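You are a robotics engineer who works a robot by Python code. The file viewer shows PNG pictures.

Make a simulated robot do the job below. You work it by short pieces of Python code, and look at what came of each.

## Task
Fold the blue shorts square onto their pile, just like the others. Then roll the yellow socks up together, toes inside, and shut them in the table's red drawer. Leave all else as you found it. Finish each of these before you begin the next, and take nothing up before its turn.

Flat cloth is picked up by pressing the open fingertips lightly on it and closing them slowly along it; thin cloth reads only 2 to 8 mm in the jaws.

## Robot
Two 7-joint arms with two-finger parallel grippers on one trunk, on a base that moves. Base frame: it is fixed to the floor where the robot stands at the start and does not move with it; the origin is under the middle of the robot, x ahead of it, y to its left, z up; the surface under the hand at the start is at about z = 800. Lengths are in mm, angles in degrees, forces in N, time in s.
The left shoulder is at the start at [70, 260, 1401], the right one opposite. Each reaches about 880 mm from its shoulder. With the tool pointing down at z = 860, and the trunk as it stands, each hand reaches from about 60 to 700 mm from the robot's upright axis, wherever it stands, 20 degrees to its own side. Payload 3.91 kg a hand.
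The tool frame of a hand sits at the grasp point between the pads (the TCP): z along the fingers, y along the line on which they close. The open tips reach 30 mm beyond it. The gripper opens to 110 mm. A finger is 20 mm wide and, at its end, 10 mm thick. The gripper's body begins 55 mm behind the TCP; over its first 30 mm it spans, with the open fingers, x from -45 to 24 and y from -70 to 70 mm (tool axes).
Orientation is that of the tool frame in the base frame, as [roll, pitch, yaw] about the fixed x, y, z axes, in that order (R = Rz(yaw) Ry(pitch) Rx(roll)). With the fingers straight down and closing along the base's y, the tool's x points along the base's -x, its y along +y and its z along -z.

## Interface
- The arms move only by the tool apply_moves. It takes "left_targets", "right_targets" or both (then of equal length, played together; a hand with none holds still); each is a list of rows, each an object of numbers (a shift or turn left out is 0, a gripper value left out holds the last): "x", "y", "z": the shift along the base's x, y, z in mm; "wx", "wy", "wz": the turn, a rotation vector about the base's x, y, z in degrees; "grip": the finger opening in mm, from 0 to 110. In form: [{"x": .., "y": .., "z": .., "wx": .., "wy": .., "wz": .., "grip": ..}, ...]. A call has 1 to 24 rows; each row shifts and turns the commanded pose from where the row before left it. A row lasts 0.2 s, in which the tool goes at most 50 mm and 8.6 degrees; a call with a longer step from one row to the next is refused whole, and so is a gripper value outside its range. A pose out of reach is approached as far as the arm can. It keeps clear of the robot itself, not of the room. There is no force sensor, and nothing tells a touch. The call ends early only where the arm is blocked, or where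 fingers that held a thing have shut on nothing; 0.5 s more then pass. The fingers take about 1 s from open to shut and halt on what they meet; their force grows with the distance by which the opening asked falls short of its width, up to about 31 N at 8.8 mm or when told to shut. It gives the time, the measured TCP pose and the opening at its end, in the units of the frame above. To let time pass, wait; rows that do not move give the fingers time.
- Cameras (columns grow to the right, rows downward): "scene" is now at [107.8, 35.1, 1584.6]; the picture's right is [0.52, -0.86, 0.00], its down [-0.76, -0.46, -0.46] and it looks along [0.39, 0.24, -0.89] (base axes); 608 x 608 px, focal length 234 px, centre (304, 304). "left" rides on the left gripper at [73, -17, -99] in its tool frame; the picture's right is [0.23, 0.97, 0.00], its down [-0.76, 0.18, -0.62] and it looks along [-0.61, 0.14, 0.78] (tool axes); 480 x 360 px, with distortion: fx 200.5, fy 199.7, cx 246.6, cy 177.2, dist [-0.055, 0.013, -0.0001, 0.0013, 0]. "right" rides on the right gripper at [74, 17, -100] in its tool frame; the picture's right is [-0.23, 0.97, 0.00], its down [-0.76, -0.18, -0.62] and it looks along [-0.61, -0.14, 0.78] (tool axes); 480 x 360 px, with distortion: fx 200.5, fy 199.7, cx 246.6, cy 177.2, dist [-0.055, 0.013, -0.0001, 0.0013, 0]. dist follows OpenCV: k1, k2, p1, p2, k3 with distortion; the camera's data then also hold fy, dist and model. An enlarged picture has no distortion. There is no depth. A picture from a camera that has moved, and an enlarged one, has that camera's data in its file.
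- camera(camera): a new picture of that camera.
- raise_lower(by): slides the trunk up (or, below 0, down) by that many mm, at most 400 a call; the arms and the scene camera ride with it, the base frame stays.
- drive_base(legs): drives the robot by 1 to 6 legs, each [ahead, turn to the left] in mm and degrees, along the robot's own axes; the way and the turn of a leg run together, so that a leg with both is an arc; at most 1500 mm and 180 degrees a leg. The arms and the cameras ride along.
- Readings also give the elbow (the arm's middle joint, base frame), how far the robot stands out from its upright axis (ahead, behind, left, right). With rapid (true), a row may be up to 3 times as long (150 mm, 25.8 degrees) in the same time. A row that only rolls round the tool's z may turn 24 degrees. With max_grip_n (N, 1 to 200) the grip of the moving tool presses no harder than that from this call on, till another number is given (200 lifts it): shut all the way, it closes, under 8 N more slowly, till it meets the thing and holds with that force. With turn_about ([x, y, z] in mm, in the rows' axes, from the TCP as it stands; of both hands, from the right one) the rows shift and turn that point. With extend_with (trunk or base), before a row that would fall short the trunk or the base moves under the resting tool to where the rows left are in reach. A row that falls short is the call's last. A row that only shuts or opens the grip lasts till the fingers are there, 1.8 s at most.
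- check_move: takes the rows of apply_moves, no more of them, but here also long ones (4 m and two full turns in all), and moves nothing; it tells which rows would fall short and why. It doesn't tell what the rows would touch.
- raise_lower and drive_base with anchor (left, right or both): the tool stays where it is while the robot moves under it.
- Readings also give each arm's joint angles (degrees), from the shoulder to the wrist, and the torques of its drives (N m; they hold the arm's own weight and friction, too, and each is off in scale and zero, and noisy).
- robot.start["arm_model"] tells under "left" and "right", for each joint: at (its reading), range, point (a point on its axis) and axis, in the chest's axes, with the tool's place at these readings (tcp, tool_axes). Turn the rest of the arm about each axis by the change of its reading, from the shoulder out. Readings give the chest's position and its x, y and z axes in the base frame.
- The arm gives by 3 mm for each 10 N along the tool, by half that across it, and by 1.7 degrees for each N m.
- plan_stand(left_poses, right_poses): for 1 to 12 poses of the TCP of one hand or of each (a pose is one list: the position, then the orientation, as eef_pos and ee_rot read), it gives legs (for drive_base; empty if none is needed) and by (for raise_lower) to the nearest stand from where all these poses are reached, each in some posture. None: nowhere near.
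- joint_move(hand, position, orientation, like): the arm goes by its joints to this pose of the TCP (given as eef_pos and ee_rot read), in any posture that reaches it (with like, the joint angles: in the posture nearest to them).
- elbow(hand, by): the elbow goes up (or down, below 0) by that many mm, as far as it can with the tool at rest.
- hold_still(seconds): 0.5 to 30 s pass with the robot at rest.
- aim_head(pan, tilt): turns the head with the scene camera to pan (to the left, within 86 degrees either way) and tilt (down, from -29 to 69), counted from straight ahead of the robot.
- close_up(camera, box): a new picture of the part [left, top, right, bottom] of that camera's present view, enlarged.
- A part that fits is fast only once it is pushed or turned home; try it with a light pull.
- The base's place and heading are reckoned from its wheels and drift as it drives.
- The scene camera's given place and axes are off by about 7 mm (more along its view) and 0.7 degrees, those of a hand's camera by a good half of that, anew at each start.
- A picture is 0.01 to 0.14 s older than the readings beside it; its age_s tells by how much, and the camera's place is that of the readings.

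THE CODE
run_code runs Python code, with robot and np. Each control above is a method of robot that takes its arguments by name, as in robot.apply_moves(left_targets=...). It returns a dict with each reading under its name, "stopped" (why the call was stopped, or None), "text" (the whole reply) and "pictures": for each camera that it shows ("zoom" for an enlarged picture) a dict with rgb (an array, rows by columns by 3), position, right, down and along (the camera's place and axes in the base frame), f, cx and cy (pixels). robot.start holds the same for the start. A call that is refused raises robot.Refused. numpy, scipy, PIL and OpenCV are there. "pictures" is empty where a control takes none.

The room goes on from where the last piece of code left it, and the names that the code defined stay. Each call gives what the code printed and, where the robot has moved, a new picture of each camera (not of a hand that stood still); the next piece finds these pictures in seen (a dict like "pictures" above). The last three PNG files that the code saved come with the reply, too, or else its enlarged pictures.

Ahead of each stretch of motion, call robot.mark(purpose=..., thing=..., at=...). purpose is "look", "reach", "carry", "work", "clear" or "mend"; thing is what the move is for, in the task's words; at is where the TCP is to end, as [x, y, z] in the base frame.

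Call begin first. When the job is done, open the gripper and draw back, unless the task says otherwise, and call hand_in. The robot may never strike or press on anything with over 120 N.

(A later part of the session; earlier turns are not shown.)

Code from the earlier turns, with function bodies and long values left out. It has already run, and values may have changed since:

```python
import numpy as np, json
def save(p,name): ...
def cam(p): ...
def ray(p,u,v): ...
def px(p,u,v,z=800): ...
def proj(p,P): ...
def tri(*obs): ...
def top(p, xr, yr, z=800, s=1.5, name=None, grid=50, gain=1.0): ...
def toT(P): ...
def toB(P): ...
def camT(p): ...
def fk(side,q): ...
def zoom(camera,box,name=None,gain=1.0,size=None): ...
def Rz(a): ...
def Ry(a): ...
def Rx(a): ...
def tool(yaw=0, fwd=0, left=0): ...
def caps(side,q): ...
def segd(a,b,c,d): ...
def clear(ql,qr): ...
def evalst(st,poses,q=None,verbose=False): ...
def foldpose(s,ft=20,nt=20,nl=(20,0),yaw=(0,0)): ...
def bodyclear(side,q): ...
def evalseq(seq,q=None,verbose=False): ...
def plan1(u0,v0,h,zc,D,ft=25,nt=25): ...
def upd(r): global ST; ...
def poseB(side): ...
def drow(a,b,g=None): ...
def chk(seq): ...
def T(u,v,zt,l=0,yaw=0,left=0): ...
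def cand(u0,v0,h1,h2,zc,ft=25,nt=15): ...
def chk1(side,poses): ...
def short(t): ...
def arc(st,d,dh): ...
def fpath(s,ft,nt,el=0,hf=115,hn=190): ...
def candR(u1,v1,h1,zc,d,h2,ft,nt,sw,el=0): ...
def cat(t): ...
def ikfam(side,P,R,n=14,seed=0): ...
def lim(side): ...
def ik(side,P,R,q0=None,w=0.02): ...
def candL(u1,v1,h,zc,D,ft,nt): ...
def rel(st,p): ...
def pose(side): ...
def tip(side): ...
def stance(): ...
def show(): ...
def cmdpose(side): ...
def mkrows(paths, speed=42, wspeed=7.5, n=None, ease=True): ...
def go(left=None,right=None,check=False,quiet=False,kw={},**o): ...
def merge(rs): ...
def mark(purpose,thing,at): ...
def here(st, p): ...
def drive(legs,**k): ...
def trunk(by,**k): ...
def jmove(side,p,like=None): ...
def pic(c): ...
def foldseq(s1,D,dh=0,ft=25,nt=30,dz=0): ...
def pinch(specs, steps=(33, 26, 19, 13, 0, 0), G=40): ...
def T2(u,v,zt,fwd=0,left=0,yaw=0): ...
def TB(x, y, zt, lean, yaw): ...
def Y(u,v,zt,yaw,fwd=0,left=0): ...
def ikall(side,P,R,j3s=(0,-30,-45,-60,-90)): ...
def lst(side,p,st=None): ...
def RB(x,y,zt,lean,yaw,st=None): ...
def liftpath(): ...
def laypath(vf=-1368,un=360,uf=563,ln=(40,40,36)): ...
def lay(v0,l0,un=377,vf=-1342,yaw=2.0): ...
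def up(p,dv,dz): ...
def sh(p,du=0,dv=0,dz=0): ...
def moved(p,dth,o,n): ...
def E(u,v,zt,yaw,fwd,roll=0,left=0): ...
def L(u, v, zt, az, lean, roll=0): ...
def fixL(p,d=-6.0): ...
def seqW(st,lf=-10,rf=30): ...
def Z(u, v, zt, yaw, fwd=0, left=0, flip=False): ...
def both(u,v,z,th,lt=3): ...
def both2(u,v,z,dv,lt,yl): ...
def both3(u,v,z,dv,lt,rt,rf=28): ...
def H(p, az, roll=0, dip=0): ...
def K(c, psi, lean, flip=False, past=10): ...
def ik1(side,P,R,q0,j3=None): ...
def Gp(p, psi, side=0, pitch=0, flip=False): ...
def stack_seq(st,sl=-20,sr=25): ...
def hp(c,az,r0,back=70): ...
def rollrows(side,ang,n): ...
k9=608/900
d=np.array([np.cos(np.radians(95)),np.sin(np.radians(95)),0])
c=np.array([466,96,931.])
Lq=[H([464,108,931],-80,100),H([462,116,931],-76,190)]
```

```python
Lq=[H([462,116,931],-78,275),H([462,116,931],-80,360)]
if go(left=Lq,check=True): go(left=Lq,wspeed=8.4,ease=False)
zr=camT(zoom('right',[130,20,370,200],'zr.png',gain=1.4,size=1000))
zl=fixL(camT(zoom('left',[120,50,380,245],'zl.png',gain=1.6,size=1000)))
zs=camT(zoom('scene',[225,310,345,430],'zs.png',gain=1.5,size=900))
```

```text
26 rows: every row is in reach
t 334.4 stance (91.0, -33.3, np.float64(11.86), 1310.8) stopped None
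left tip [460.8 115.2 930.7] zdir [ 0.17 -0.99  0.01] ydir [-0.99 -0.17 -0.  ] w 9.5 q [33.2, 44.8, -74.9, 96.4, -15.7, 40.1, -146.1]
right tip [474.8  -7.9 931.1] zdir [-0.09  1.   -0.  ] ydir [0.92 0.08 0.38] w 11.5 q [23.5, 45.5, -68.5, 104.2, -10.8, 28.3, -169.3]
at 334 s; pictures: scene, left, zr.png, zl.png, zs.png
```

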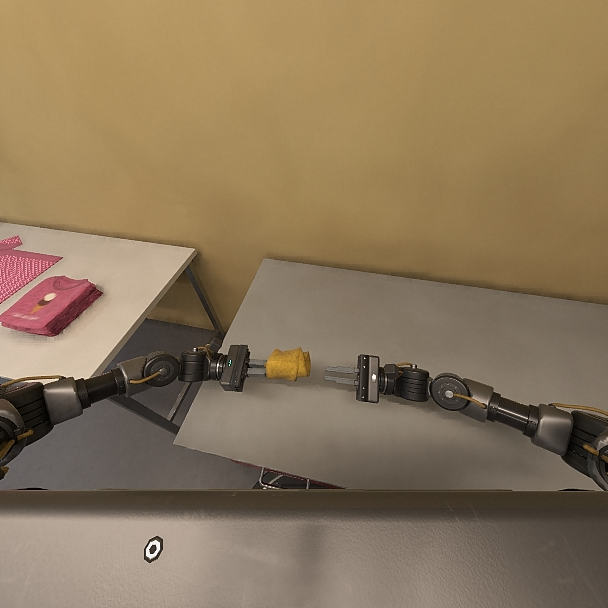

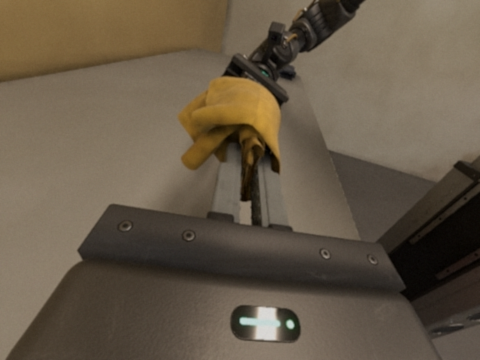

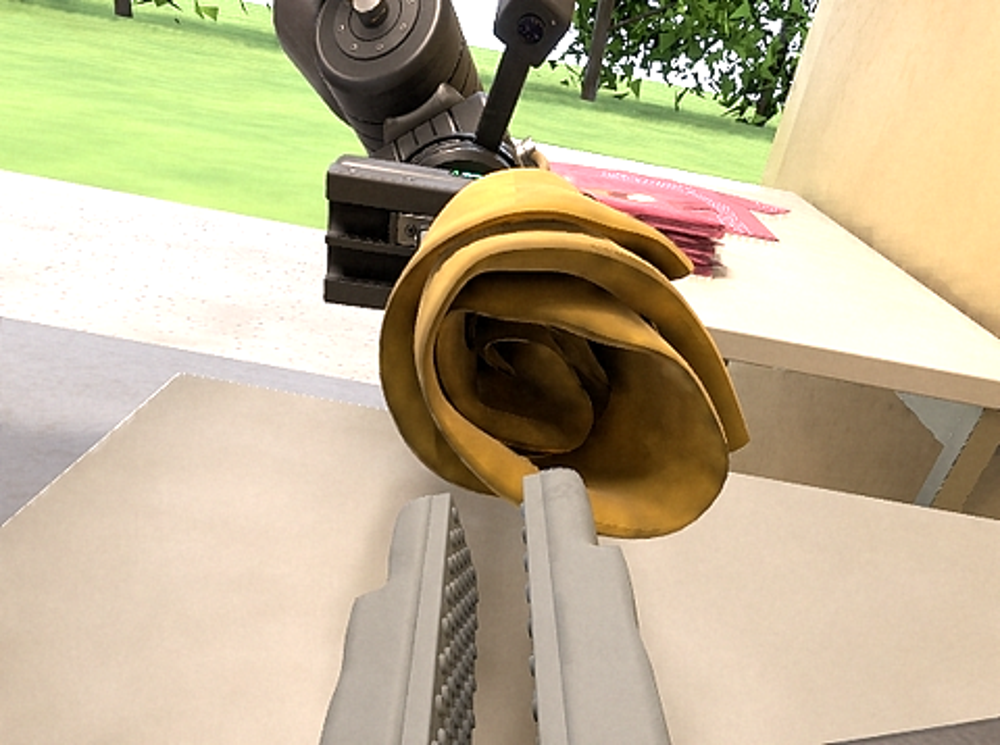

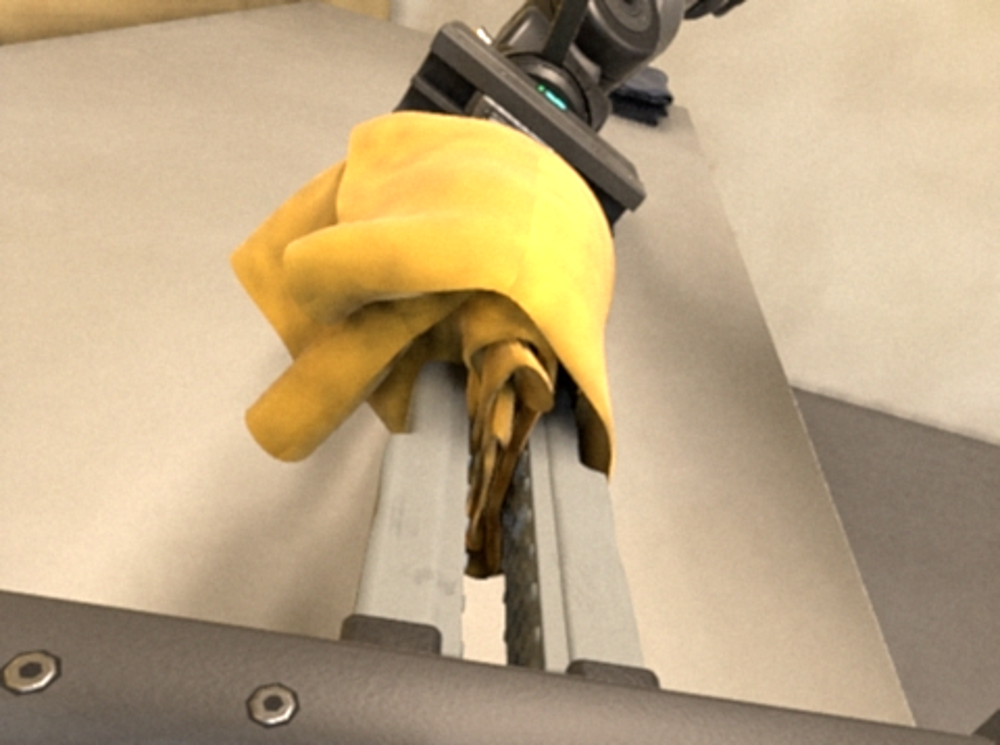

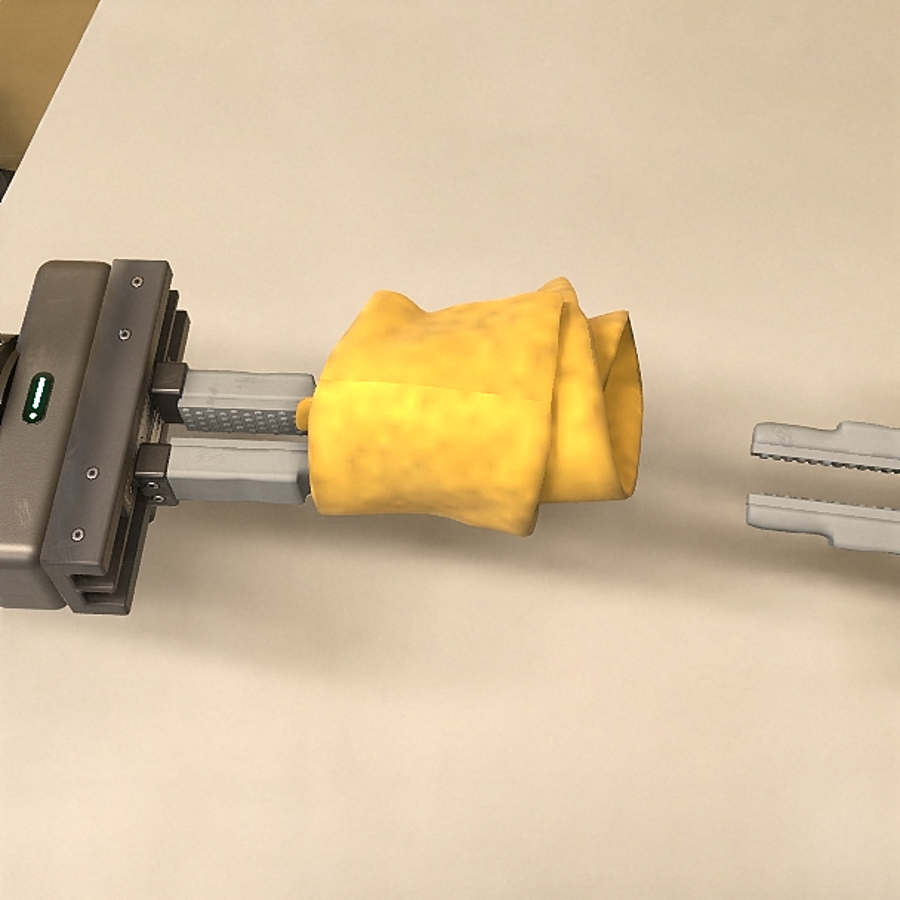

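```python
for n,a in(('far',(450,303)),('near',(450,520)),('left',(312,440)),('right',(640,400))): print(n,px(zs,a[0]*k9,a[1]*k9,935))
mark('reach','yellow socks: rolled pair',(468,82,1000))
Lq=[H([462,116,931],-80,305),H([462,116,931],-80,248)]
Rq=[(*H([474,5,995],97,-10,42),60),(*H([467,80,1005],100,0,75),96)]
if go(left=Lq,right=Rq,check=True): go(left=Lq,right=Rq,wspeed=8.2)
zr=camT(zoom('right',[90,0,410,240],'zr.png',gain=1.4,size=1000))
zl=fixL(camT(zoom('left',[120,50,380,245],'zl.png',gain=1.6,size=1000)))
zs=camT(zoom('scene',[225,310,345,430],'zs.png',gain=1.5,size=900))
```

```text
far [517.7 111.2 935. ]
near [438.4  90.  935. ]
left [456.1 144.4 935. ]
right [494.5  35.6 935. ]
17 rows: every row is in reach
t 338.1 stance (91.0, -33.3, np.float64(11.86), 1314.7) stopped None
left tip [461.5 115.1 930.8] zdir [ 0.18 -0.98 -0.  ] ydir [0.37 0.06 0.93] w 9.5 q [24.5, 41.4, -57.6, 95.1, -32.5, 37.8, -41.5]
right tip [ 466.6   80.2 1005. ] zdir [-0.04  0.26 -0.97] ydir [0.99 0.17 0.  ] w 95.8 q [91.3, 5.8, -96.7, 116.3, -69.6, -7.5, -68.7]
at 339 s; pictures: scene, right, left, zr.png, zl.png, zs.png
```

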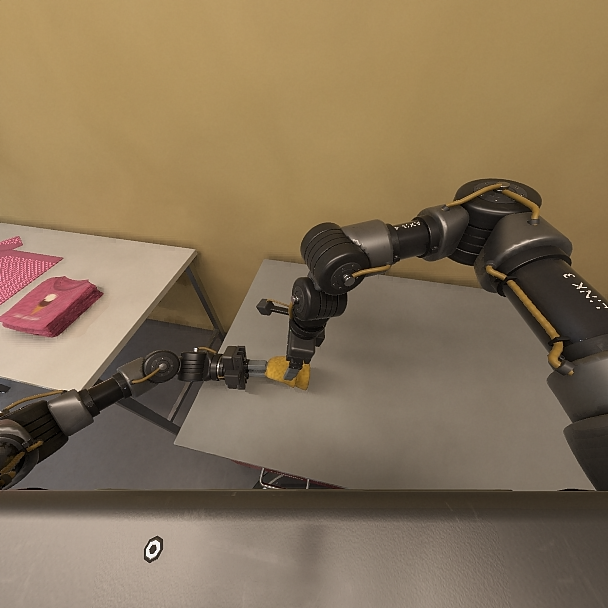

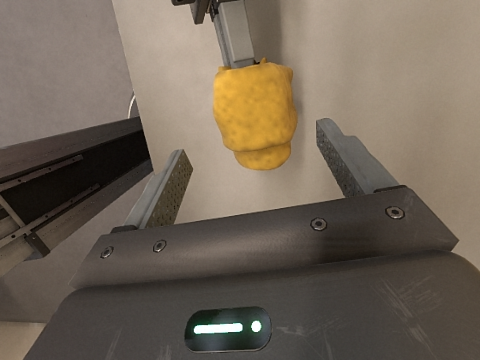

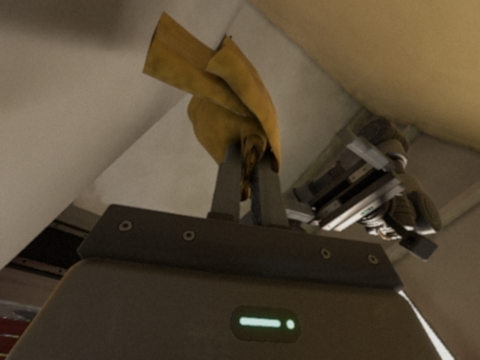

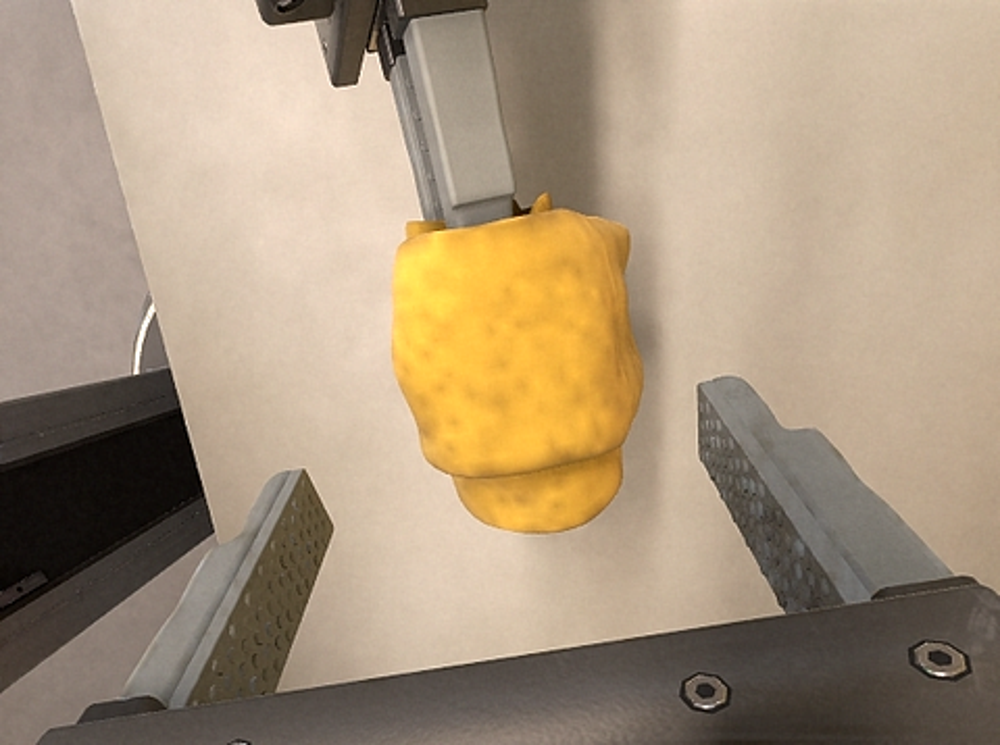

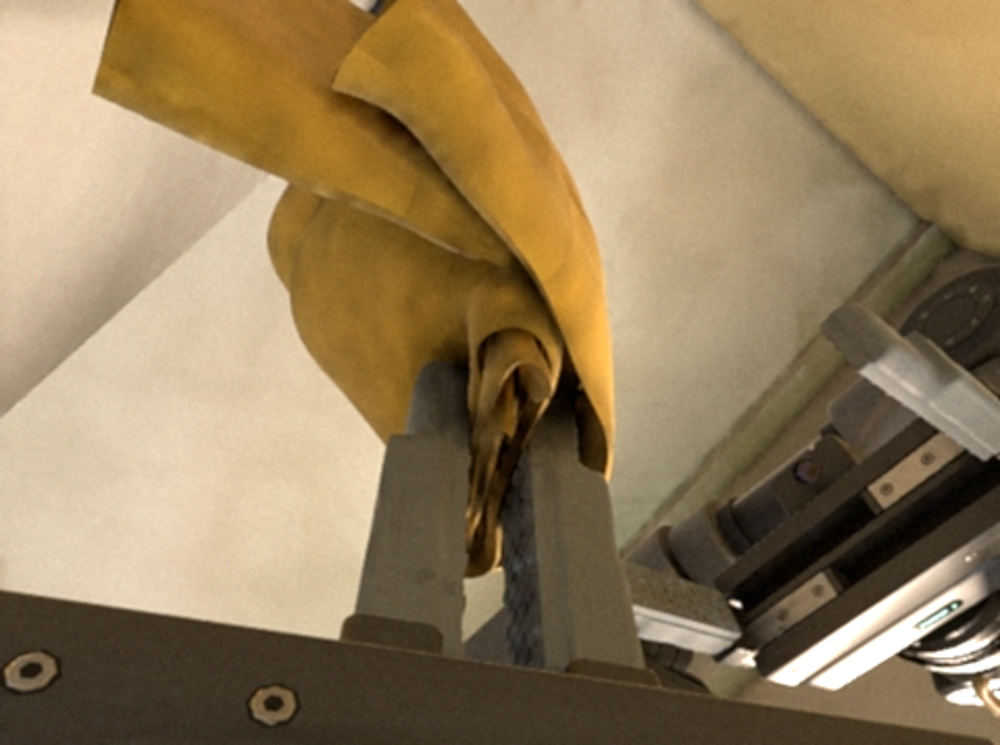

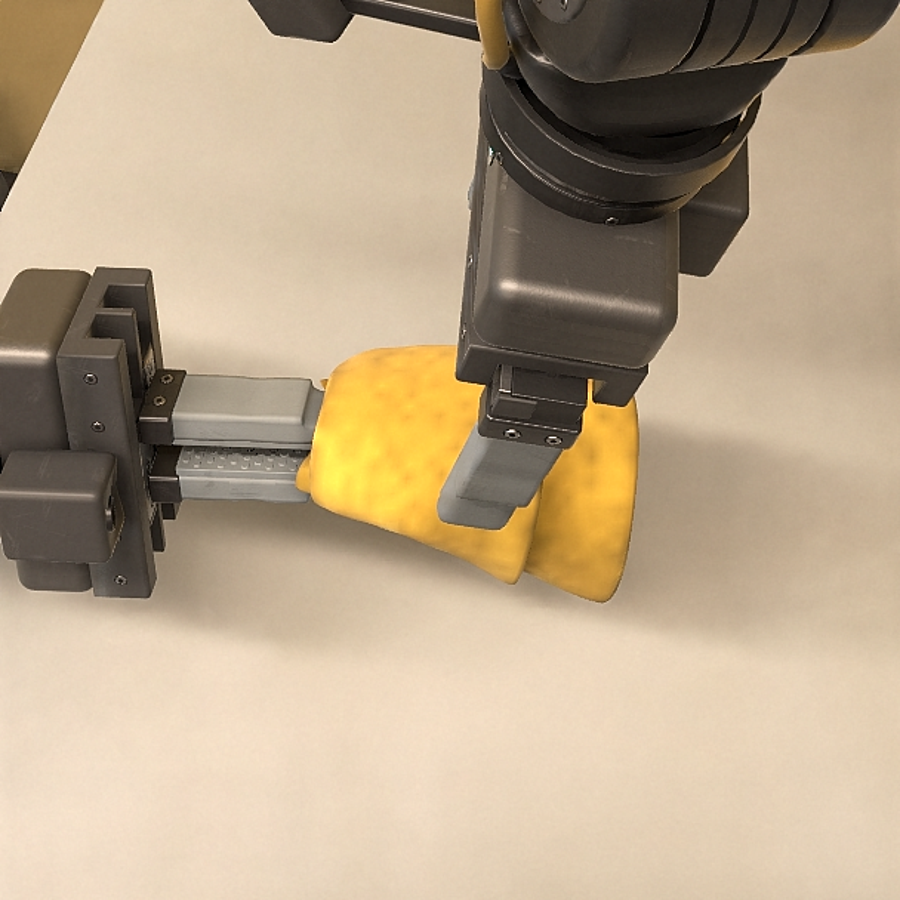

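```python
for n,a in(('near mid',(393,340)),('far mid',(641,372)),('near left',(397,260)),('far left',(630,245)),('near right',(425,450)),('far right',(625,440)),('right end',(540,532)),('left end',(500,222))): print(n,px(zr,a[0]*.48,a[1]*.48,930))
for n,a in(('near edge',(420,535)),('near right',(515,583)),('near right2',(605,600)),('far',(420,345))): print(n,px(zs,a[0]*k9,a[1]*k9,930))
pl=fixL(pic('left'))
for n,a in(('inner cuff',(144,72)),('outer cuff',(207,70))):
    o,dd=ray(pl,*a); print(n,np.round(o+dd*(140-o[1])/dd[1],1))
```

```text
near mid [428.4 106.3 930. ]
far mid [516.3  91.6 930. ]
near left [432.7 131.7 930. ]
far left [510.6 132.1 930. ]
near right [436.1  66.2 930. ]
far right [511.7  67.4 930. ]
right end [479.5  31.3 930. ]
left end [468.1 141.1 930. ]
near edge [434.6 100.  930. ]
near right [425.4  64.5 930. ]
near right2 [426.1  33.9 930. ]
far [503.3 119.2 930. ]
inner cuff [479.  140.  854.7]
outer cuff [496.3 140.  879.4]
at 341 s; pictures: none, as the robot has not moved
```

```python
mark('reach','yellow socks: rolled pair',(467,91,912))
Rq=[(*H([469,84,960],100,0,75),98),(*H([468,91,912],100,0,75),98)]
if go(right=Rq,check=True):
    go(right=Rq,speed=30)
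    upd(robot.apply_moves(right_targets=[dict(grip=54)]))
    mark('work','yellow socks: wind the roll tight',(462,116,931))
    go(left=[H([462,116,931],-80,308)],wspeed=8.2)
zr=camT(zoom('right',[90,0,410,240],'zr.png',gain=1.4,size=1000))
zl=fixL(camT(zoom('left',[110,30,390,240],'zl.png',gain=1.6,size=1000)))
zs=camT(zoom('scene',[235,320,335,420],'zs.png',gain=1.5,size=900))
```

```text
3 rows: every row is in reach
t 342.2 stance (91.0, -33.3, np.float64(11.86), 1314.5) stopped None
left tip [461.6 115.4 930.7] zdir [ 0.18 -0.98 -0.  ] ydir [0.37 0.06 0.93] w 9.5 q [24.5, 41.5, -57.5, 95.1, -32.5, 37.8, -41.6]
right tip [467.8  92.1 911.7] zdir [-0.04  0.26 -0.97] ydir [0.99 0.17 0.  ] w 98.8 q [80.6, 4.0, -103.2, 106.8, -64.2, -16.4, -79.2]
t 345.6 stance (91.0, -33.3, np.float64(11.86), 1314.5) stopped None
left tip [461.3 115.7 930.7] zdir [ 0.18 -0.98  0.  ] ydir [-0.61 -0.11  0.79] w 9.5 q [29.5, 43.6, -67.9, 95.6, -22.4, 39.5, -97.1]
right tip [467.4  92.2 911.7] zdir [-0.04  0.26 -0.97] ydir [0.99 0.17 0.  ] w 54.2 q [80.6, 4.0, -103.2, 106.9, -64.2, -16.6, -79.0]
at 346 s; pictures: scene, right, left, zr.png, zl.png, zs.png
```

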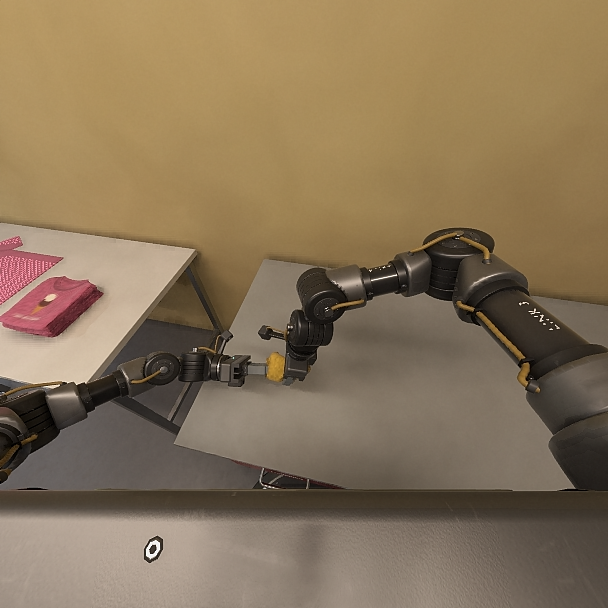

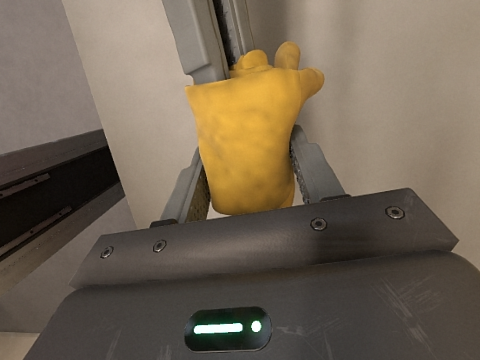

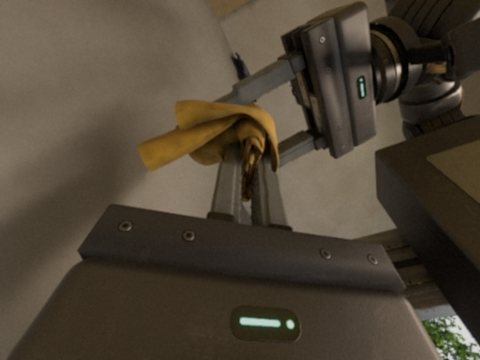

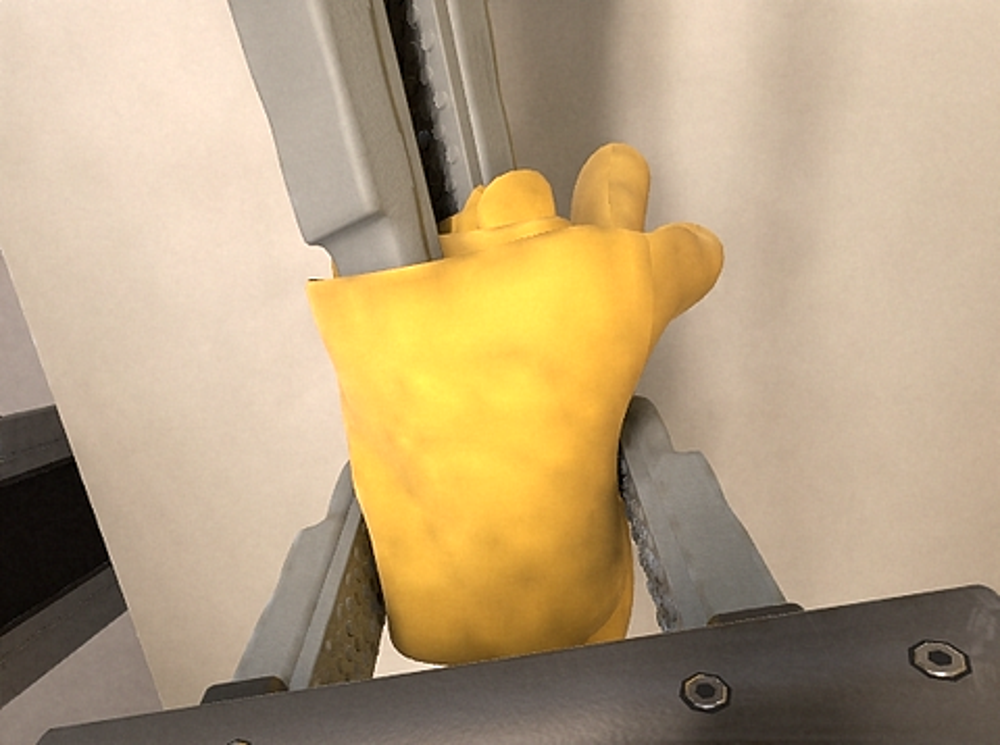

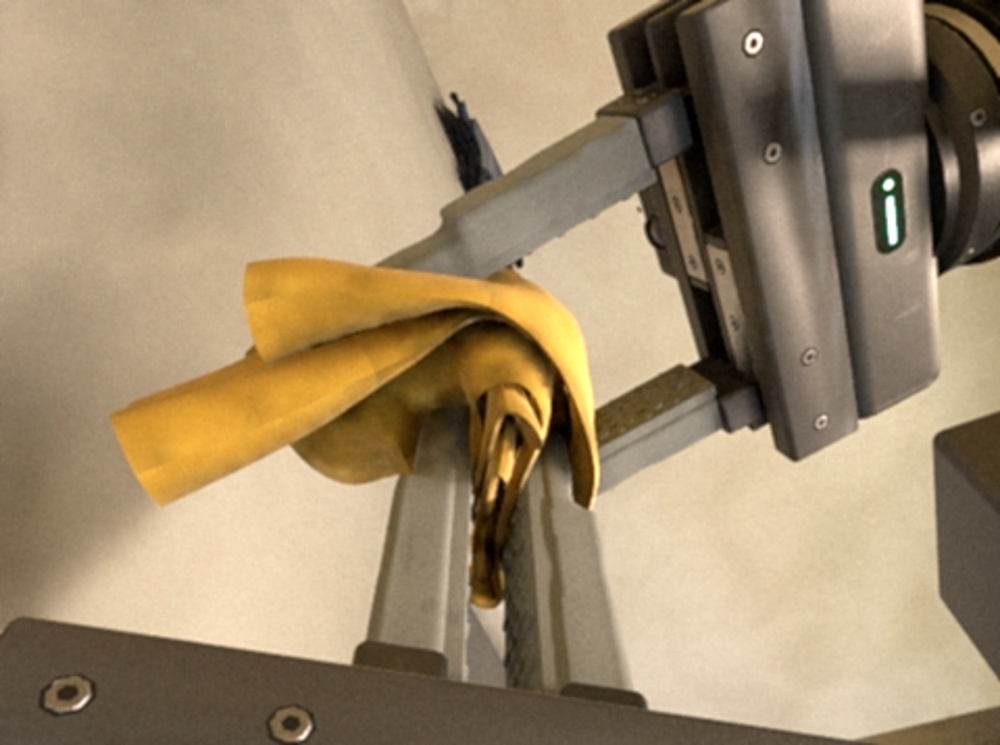

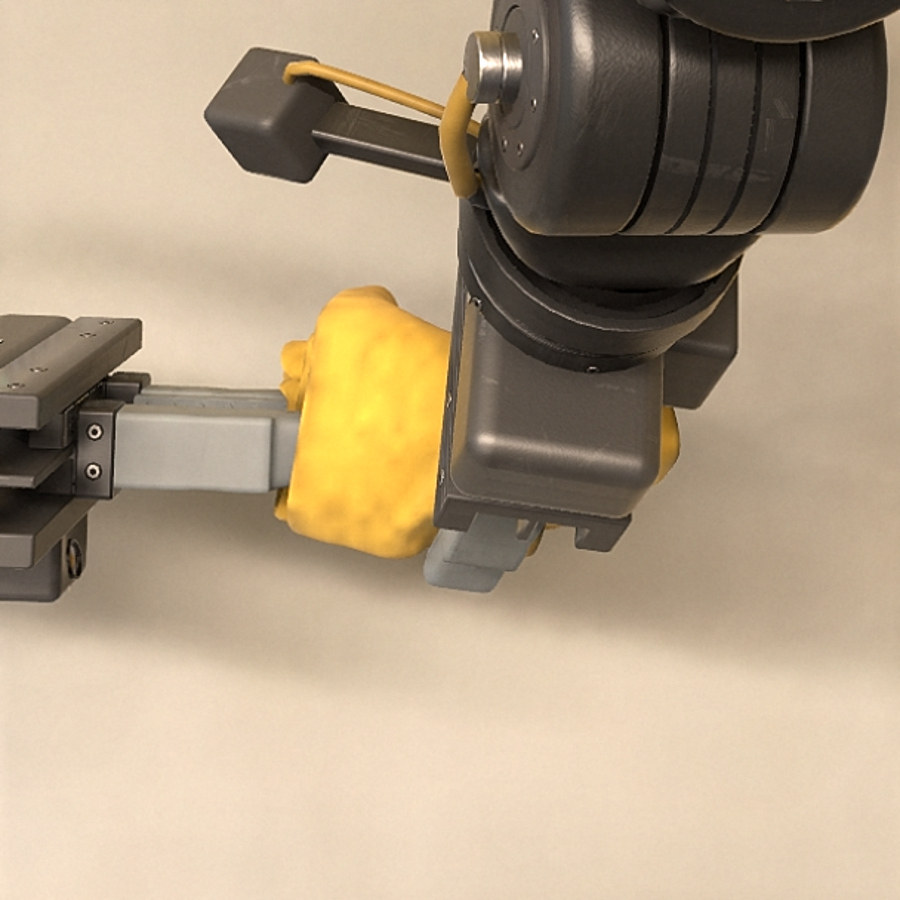

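```python
go(left=[H([462,116,931],-80,326)],right=[(*H([467.5,91,912],100,0,75),46)],n=3,quiet=True)
upd(robot.apply_moves(right_targets=[dict(grip=33)]))
mark('clear','yellow socks: fingers out of the roll',(450,185,931))
upd(robot.apply_moves(left_targets=[dict(grip=15)]))
d=np.array([np.cos(np.radians(-80)),np.sin(np.radians(-80)),0]); c=np.array([462,116,931.])
go(left=[(*H(c-68*d,-80,326),15)],speed=18)
zr=camT(zoom('right',[90,0,410,240],'zr.png',gain=1.4,size=1000))
zl=fixL(camT(zoom('left',[120,0,380,195],'zl.png',gain=1.6,size=1000)))
zs=camT(zoom('scene',[235,320,335,420],'zs.png',gain=1.5,size=900))
```

```text
t 350.5 stance (91.0, -33.3, np.float64(11.86), 1314.5) stopped None
left tip [449.5 182.4 930.9] zdir [ 0.17 -0.99  0.01] ydir [-0.82 -0.14  0.56] w 15.0 q [31.4, 50.5, -70.8, 92.9, -20.6, 49.2, -115.0]
right tip [467.3  92.1 911.7] zdir [-0.05  0.26 -0.97] ydir [ 0.98  0.18 -0.  ] w 33.5 q [80.6, 4.0, -103.1, 106.6, -64.2, -16.0, -79.6]
at 351 s; pictures: scene, right, left, zr.png, zl.png, zs.png
```

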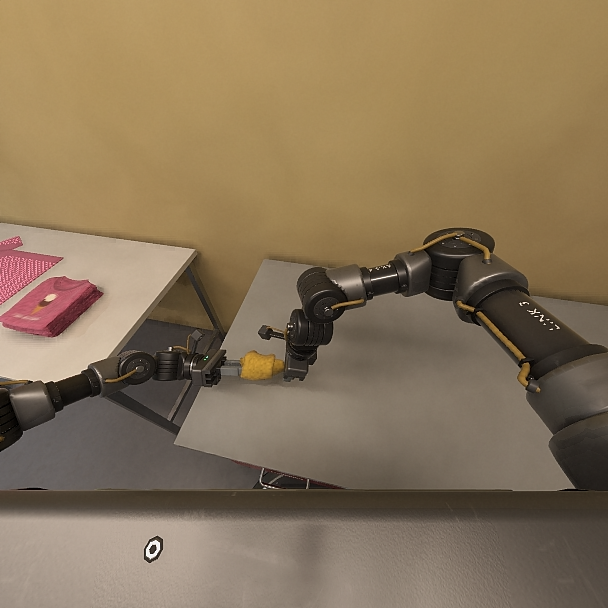

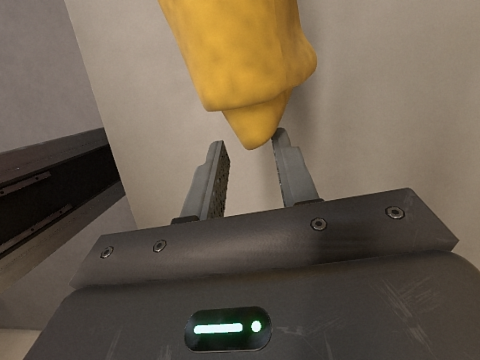

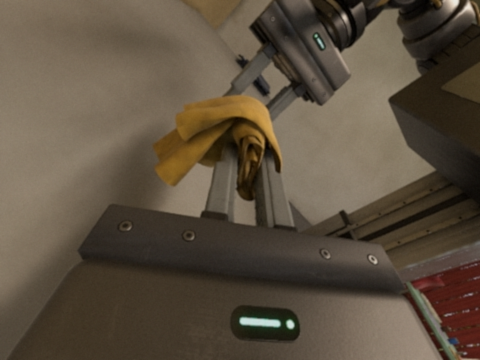

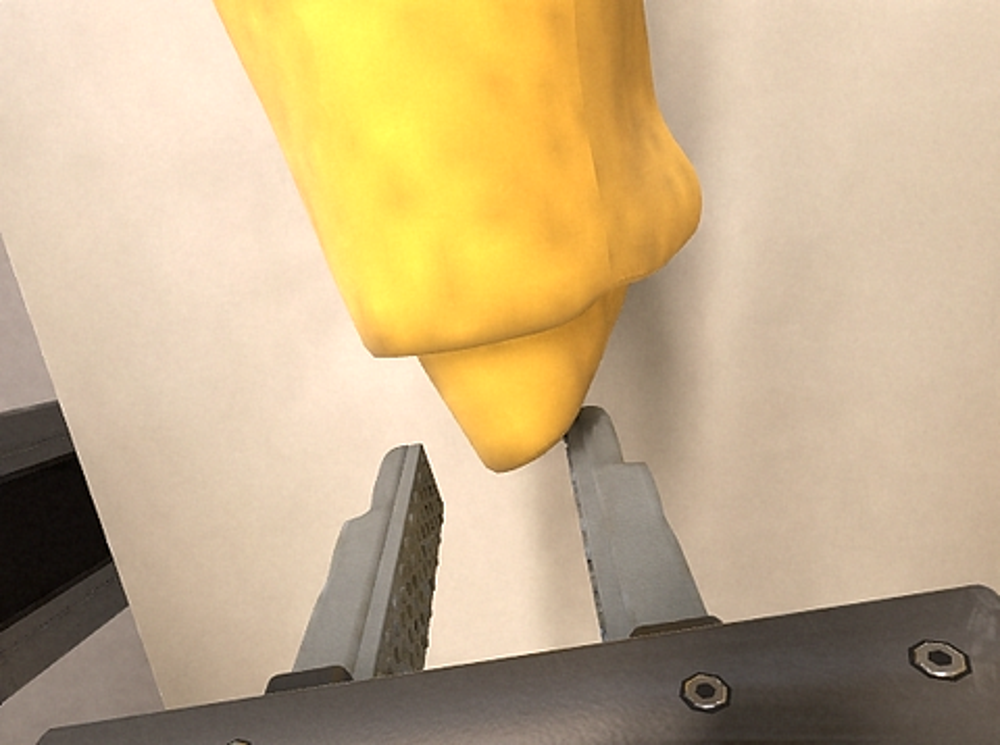

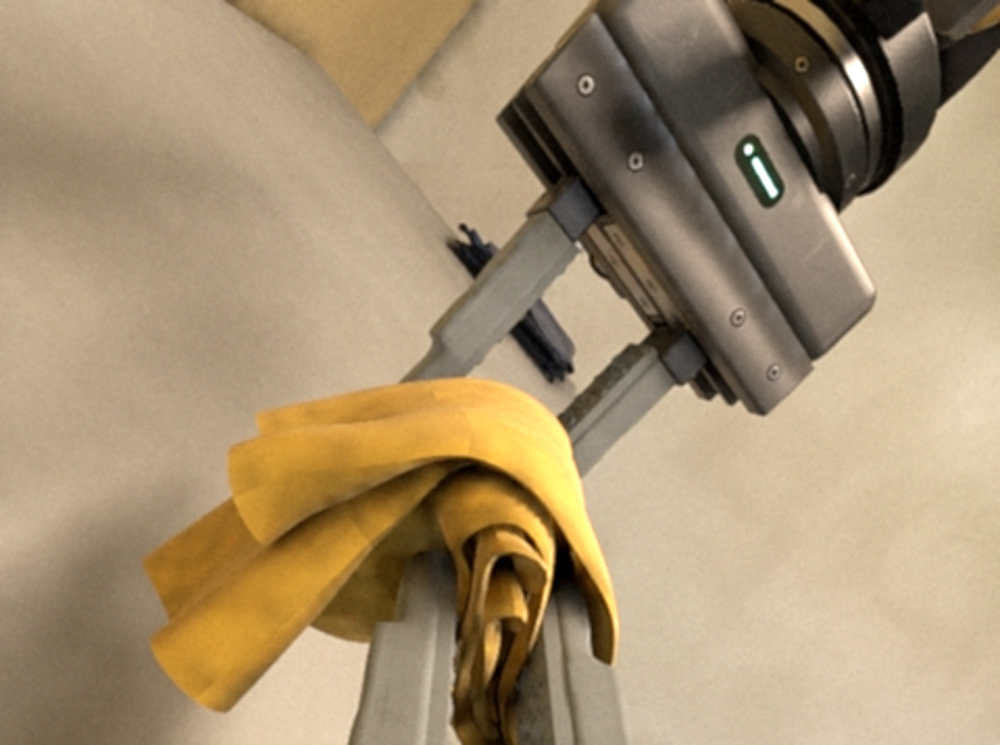

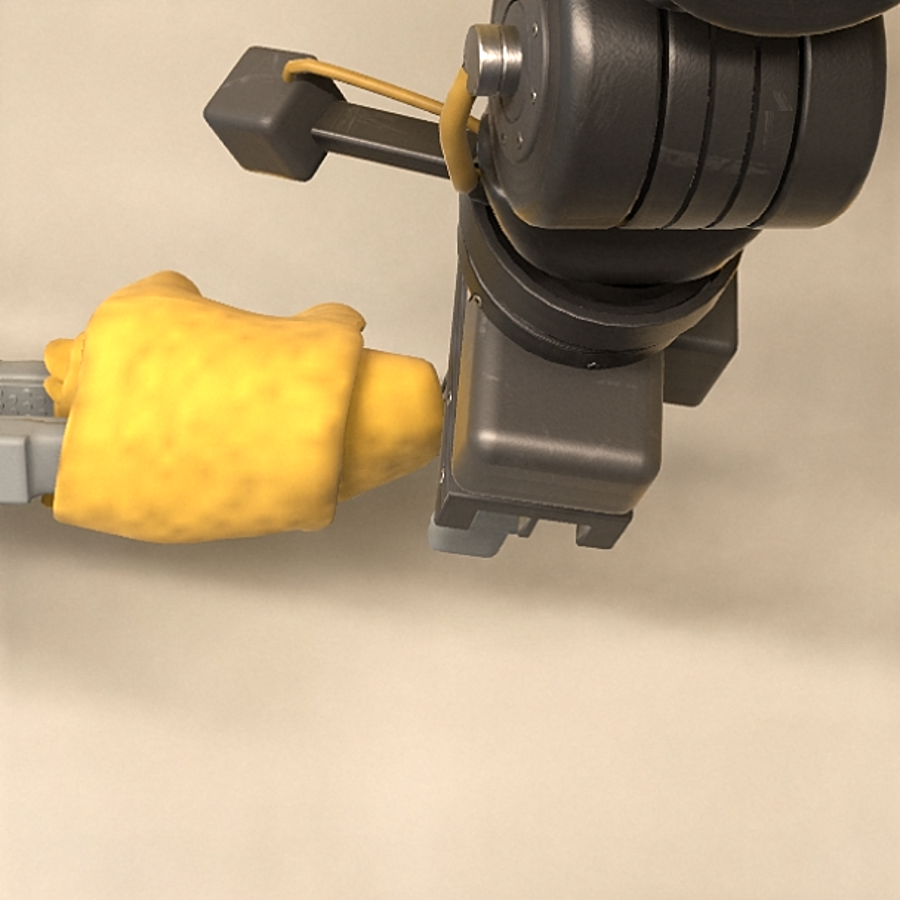

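```python
mark('mend','yellow socks: take the roll again',(467,91,912))
upd(robot.apply_moves(left_targets=[dict(grip=0)],right_targets=[dict(grip=92)]))
go(left=[H([462,115,931],-80,326)],speed=25,quiet=True)
upd(robot.apply_moves(right_targets=[dict(grip=40),dict(grip=25),dict(grip=8)])); show()
zr=camT(zoom('right',[90,0,410,240],'zr.png',gain=1.4,size=1000))
zl=fixL(camT(zoom('left',[120,30,380,225],'zl.png',gain=1.6,size=1000)))
```

```text
t 355.4 stance (91.0, -33.3, np.float64(11.86), 1314.5) stopped None
left tip [462.  114.3 930.9] zdir [ 0.17 -0.98  0.  ] ydir [-0.82 -0.14  0.55] w 10.0 q [31.1, 43.9, -71.0, 95.7, -19.4, 39.7, -114.3]
right tip [466.7  91.6 912.1] zdir [-0.05  0.26 -0.97] ydir [ 0.98  0.18 -0.01] w 20.5 q [80.6, 4.1, -103.0, 106.7, -64.3, -15.8, -79.5]
at 356 s; pictures: scene, right, left, zr.png, zl.png
```

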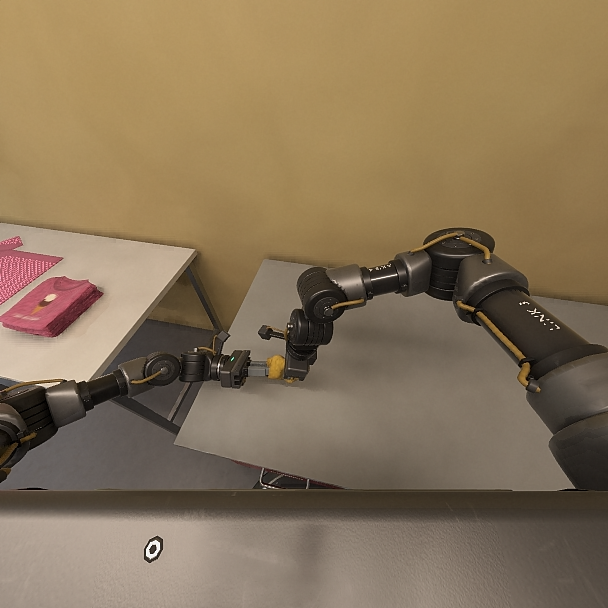

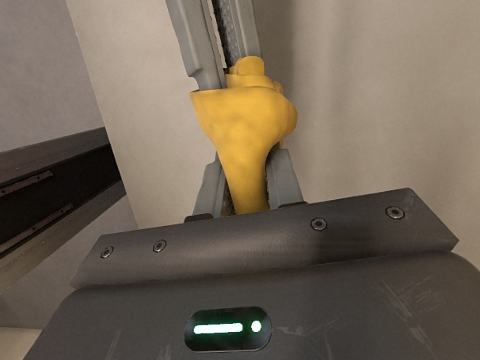

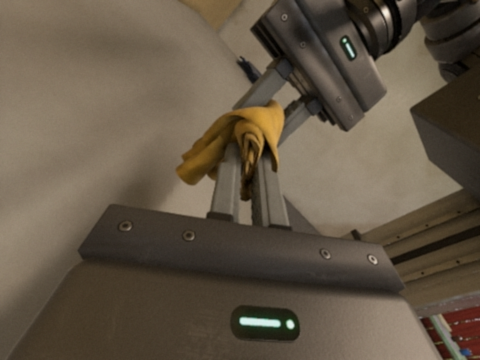

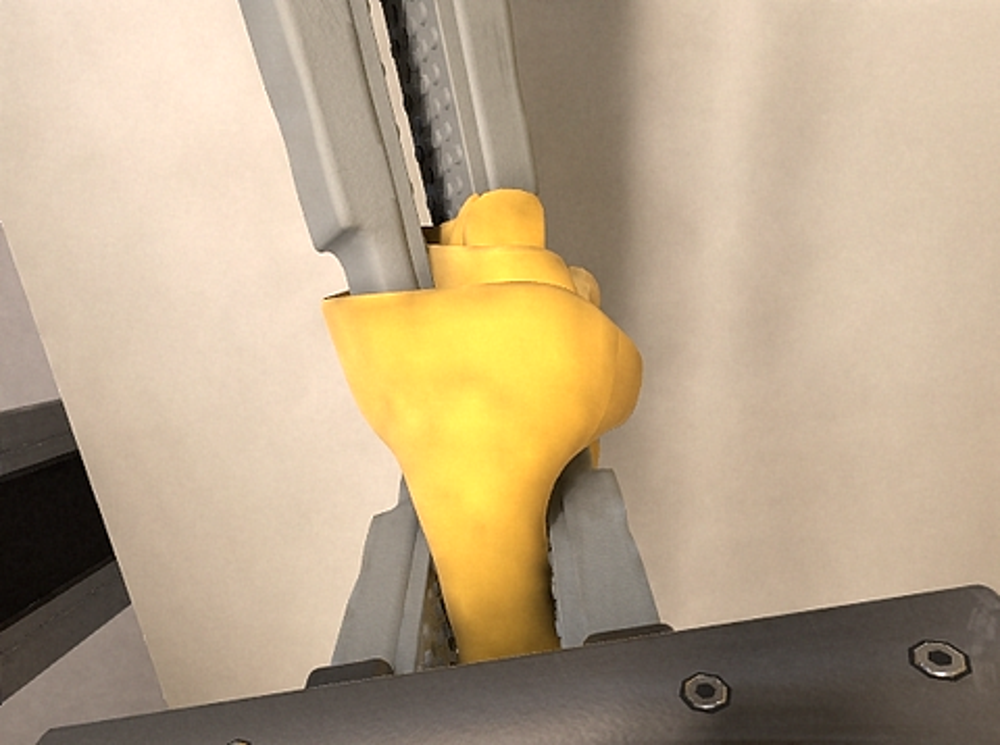

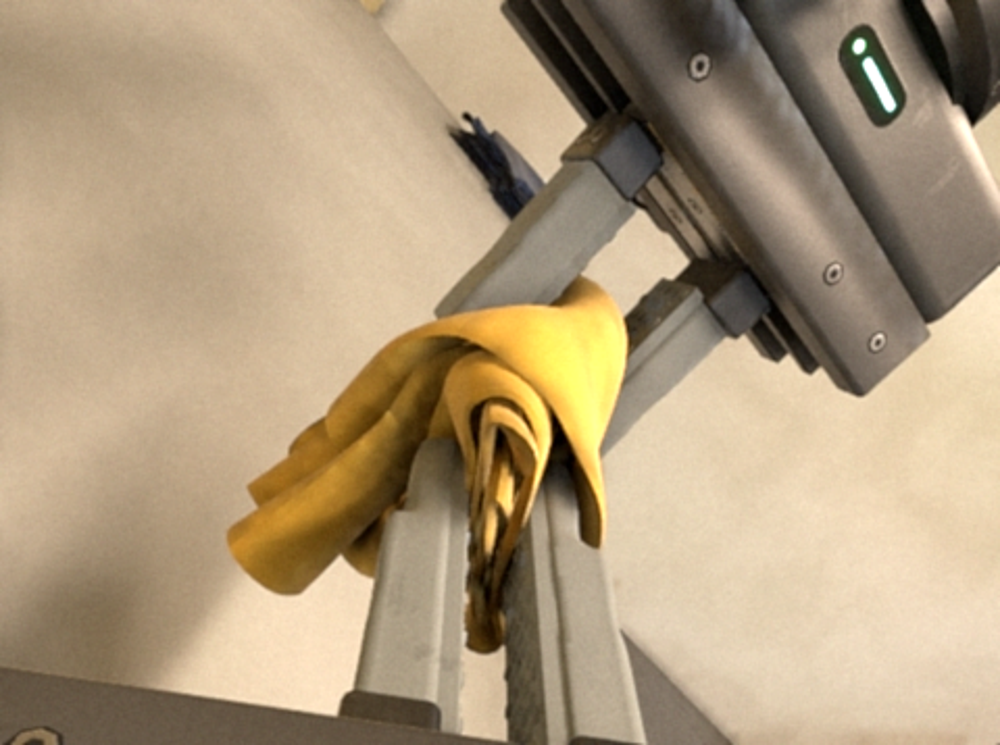

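```python
mark('clear','yellow socks: fingers out of the roll',(450,185,931))
upd(robot.apply_moves(left_targets=[dict(grip=19)]))
go(left=[(*H(c-70*d,-80,326),19)],speed=20)
zr=camT(zoom('right',[90,0,410,240],'zr.png',gain=1.4,size=1000))
zl=fixL(camT(zoom('left',[140,10,360,175],'zl.png',gain=1.6,size=1000)))
zh=camT(zoom('scene',[225,440,345,520],'zs.png',gain=1.8,size=1000))
```

```text
t 357.7 stance (91.0, -33.3, np.float64(11.86), 1314.5) stopped None
left tip [449.4 185.1 930.7] zdir [ 0.17 -0.98  0.  ] ydir [-0.82 -0.14  0.56] w 19.0 q [31.2, 50.8, -70.6, 93.0, -20.5, 49.1, -115.1]
right tip [467.1  92.2 911.8] zdir [-0.05  0.25 -0.97] ydir [ 0.98  0.18 -0.  ] w 19.0 q [80.6, 4.0, -103.1, 106.7, -64.3, -16.0, -79.5]
at 358 s; pictures: scene, left, zr.png, zl.png, zs.png
```

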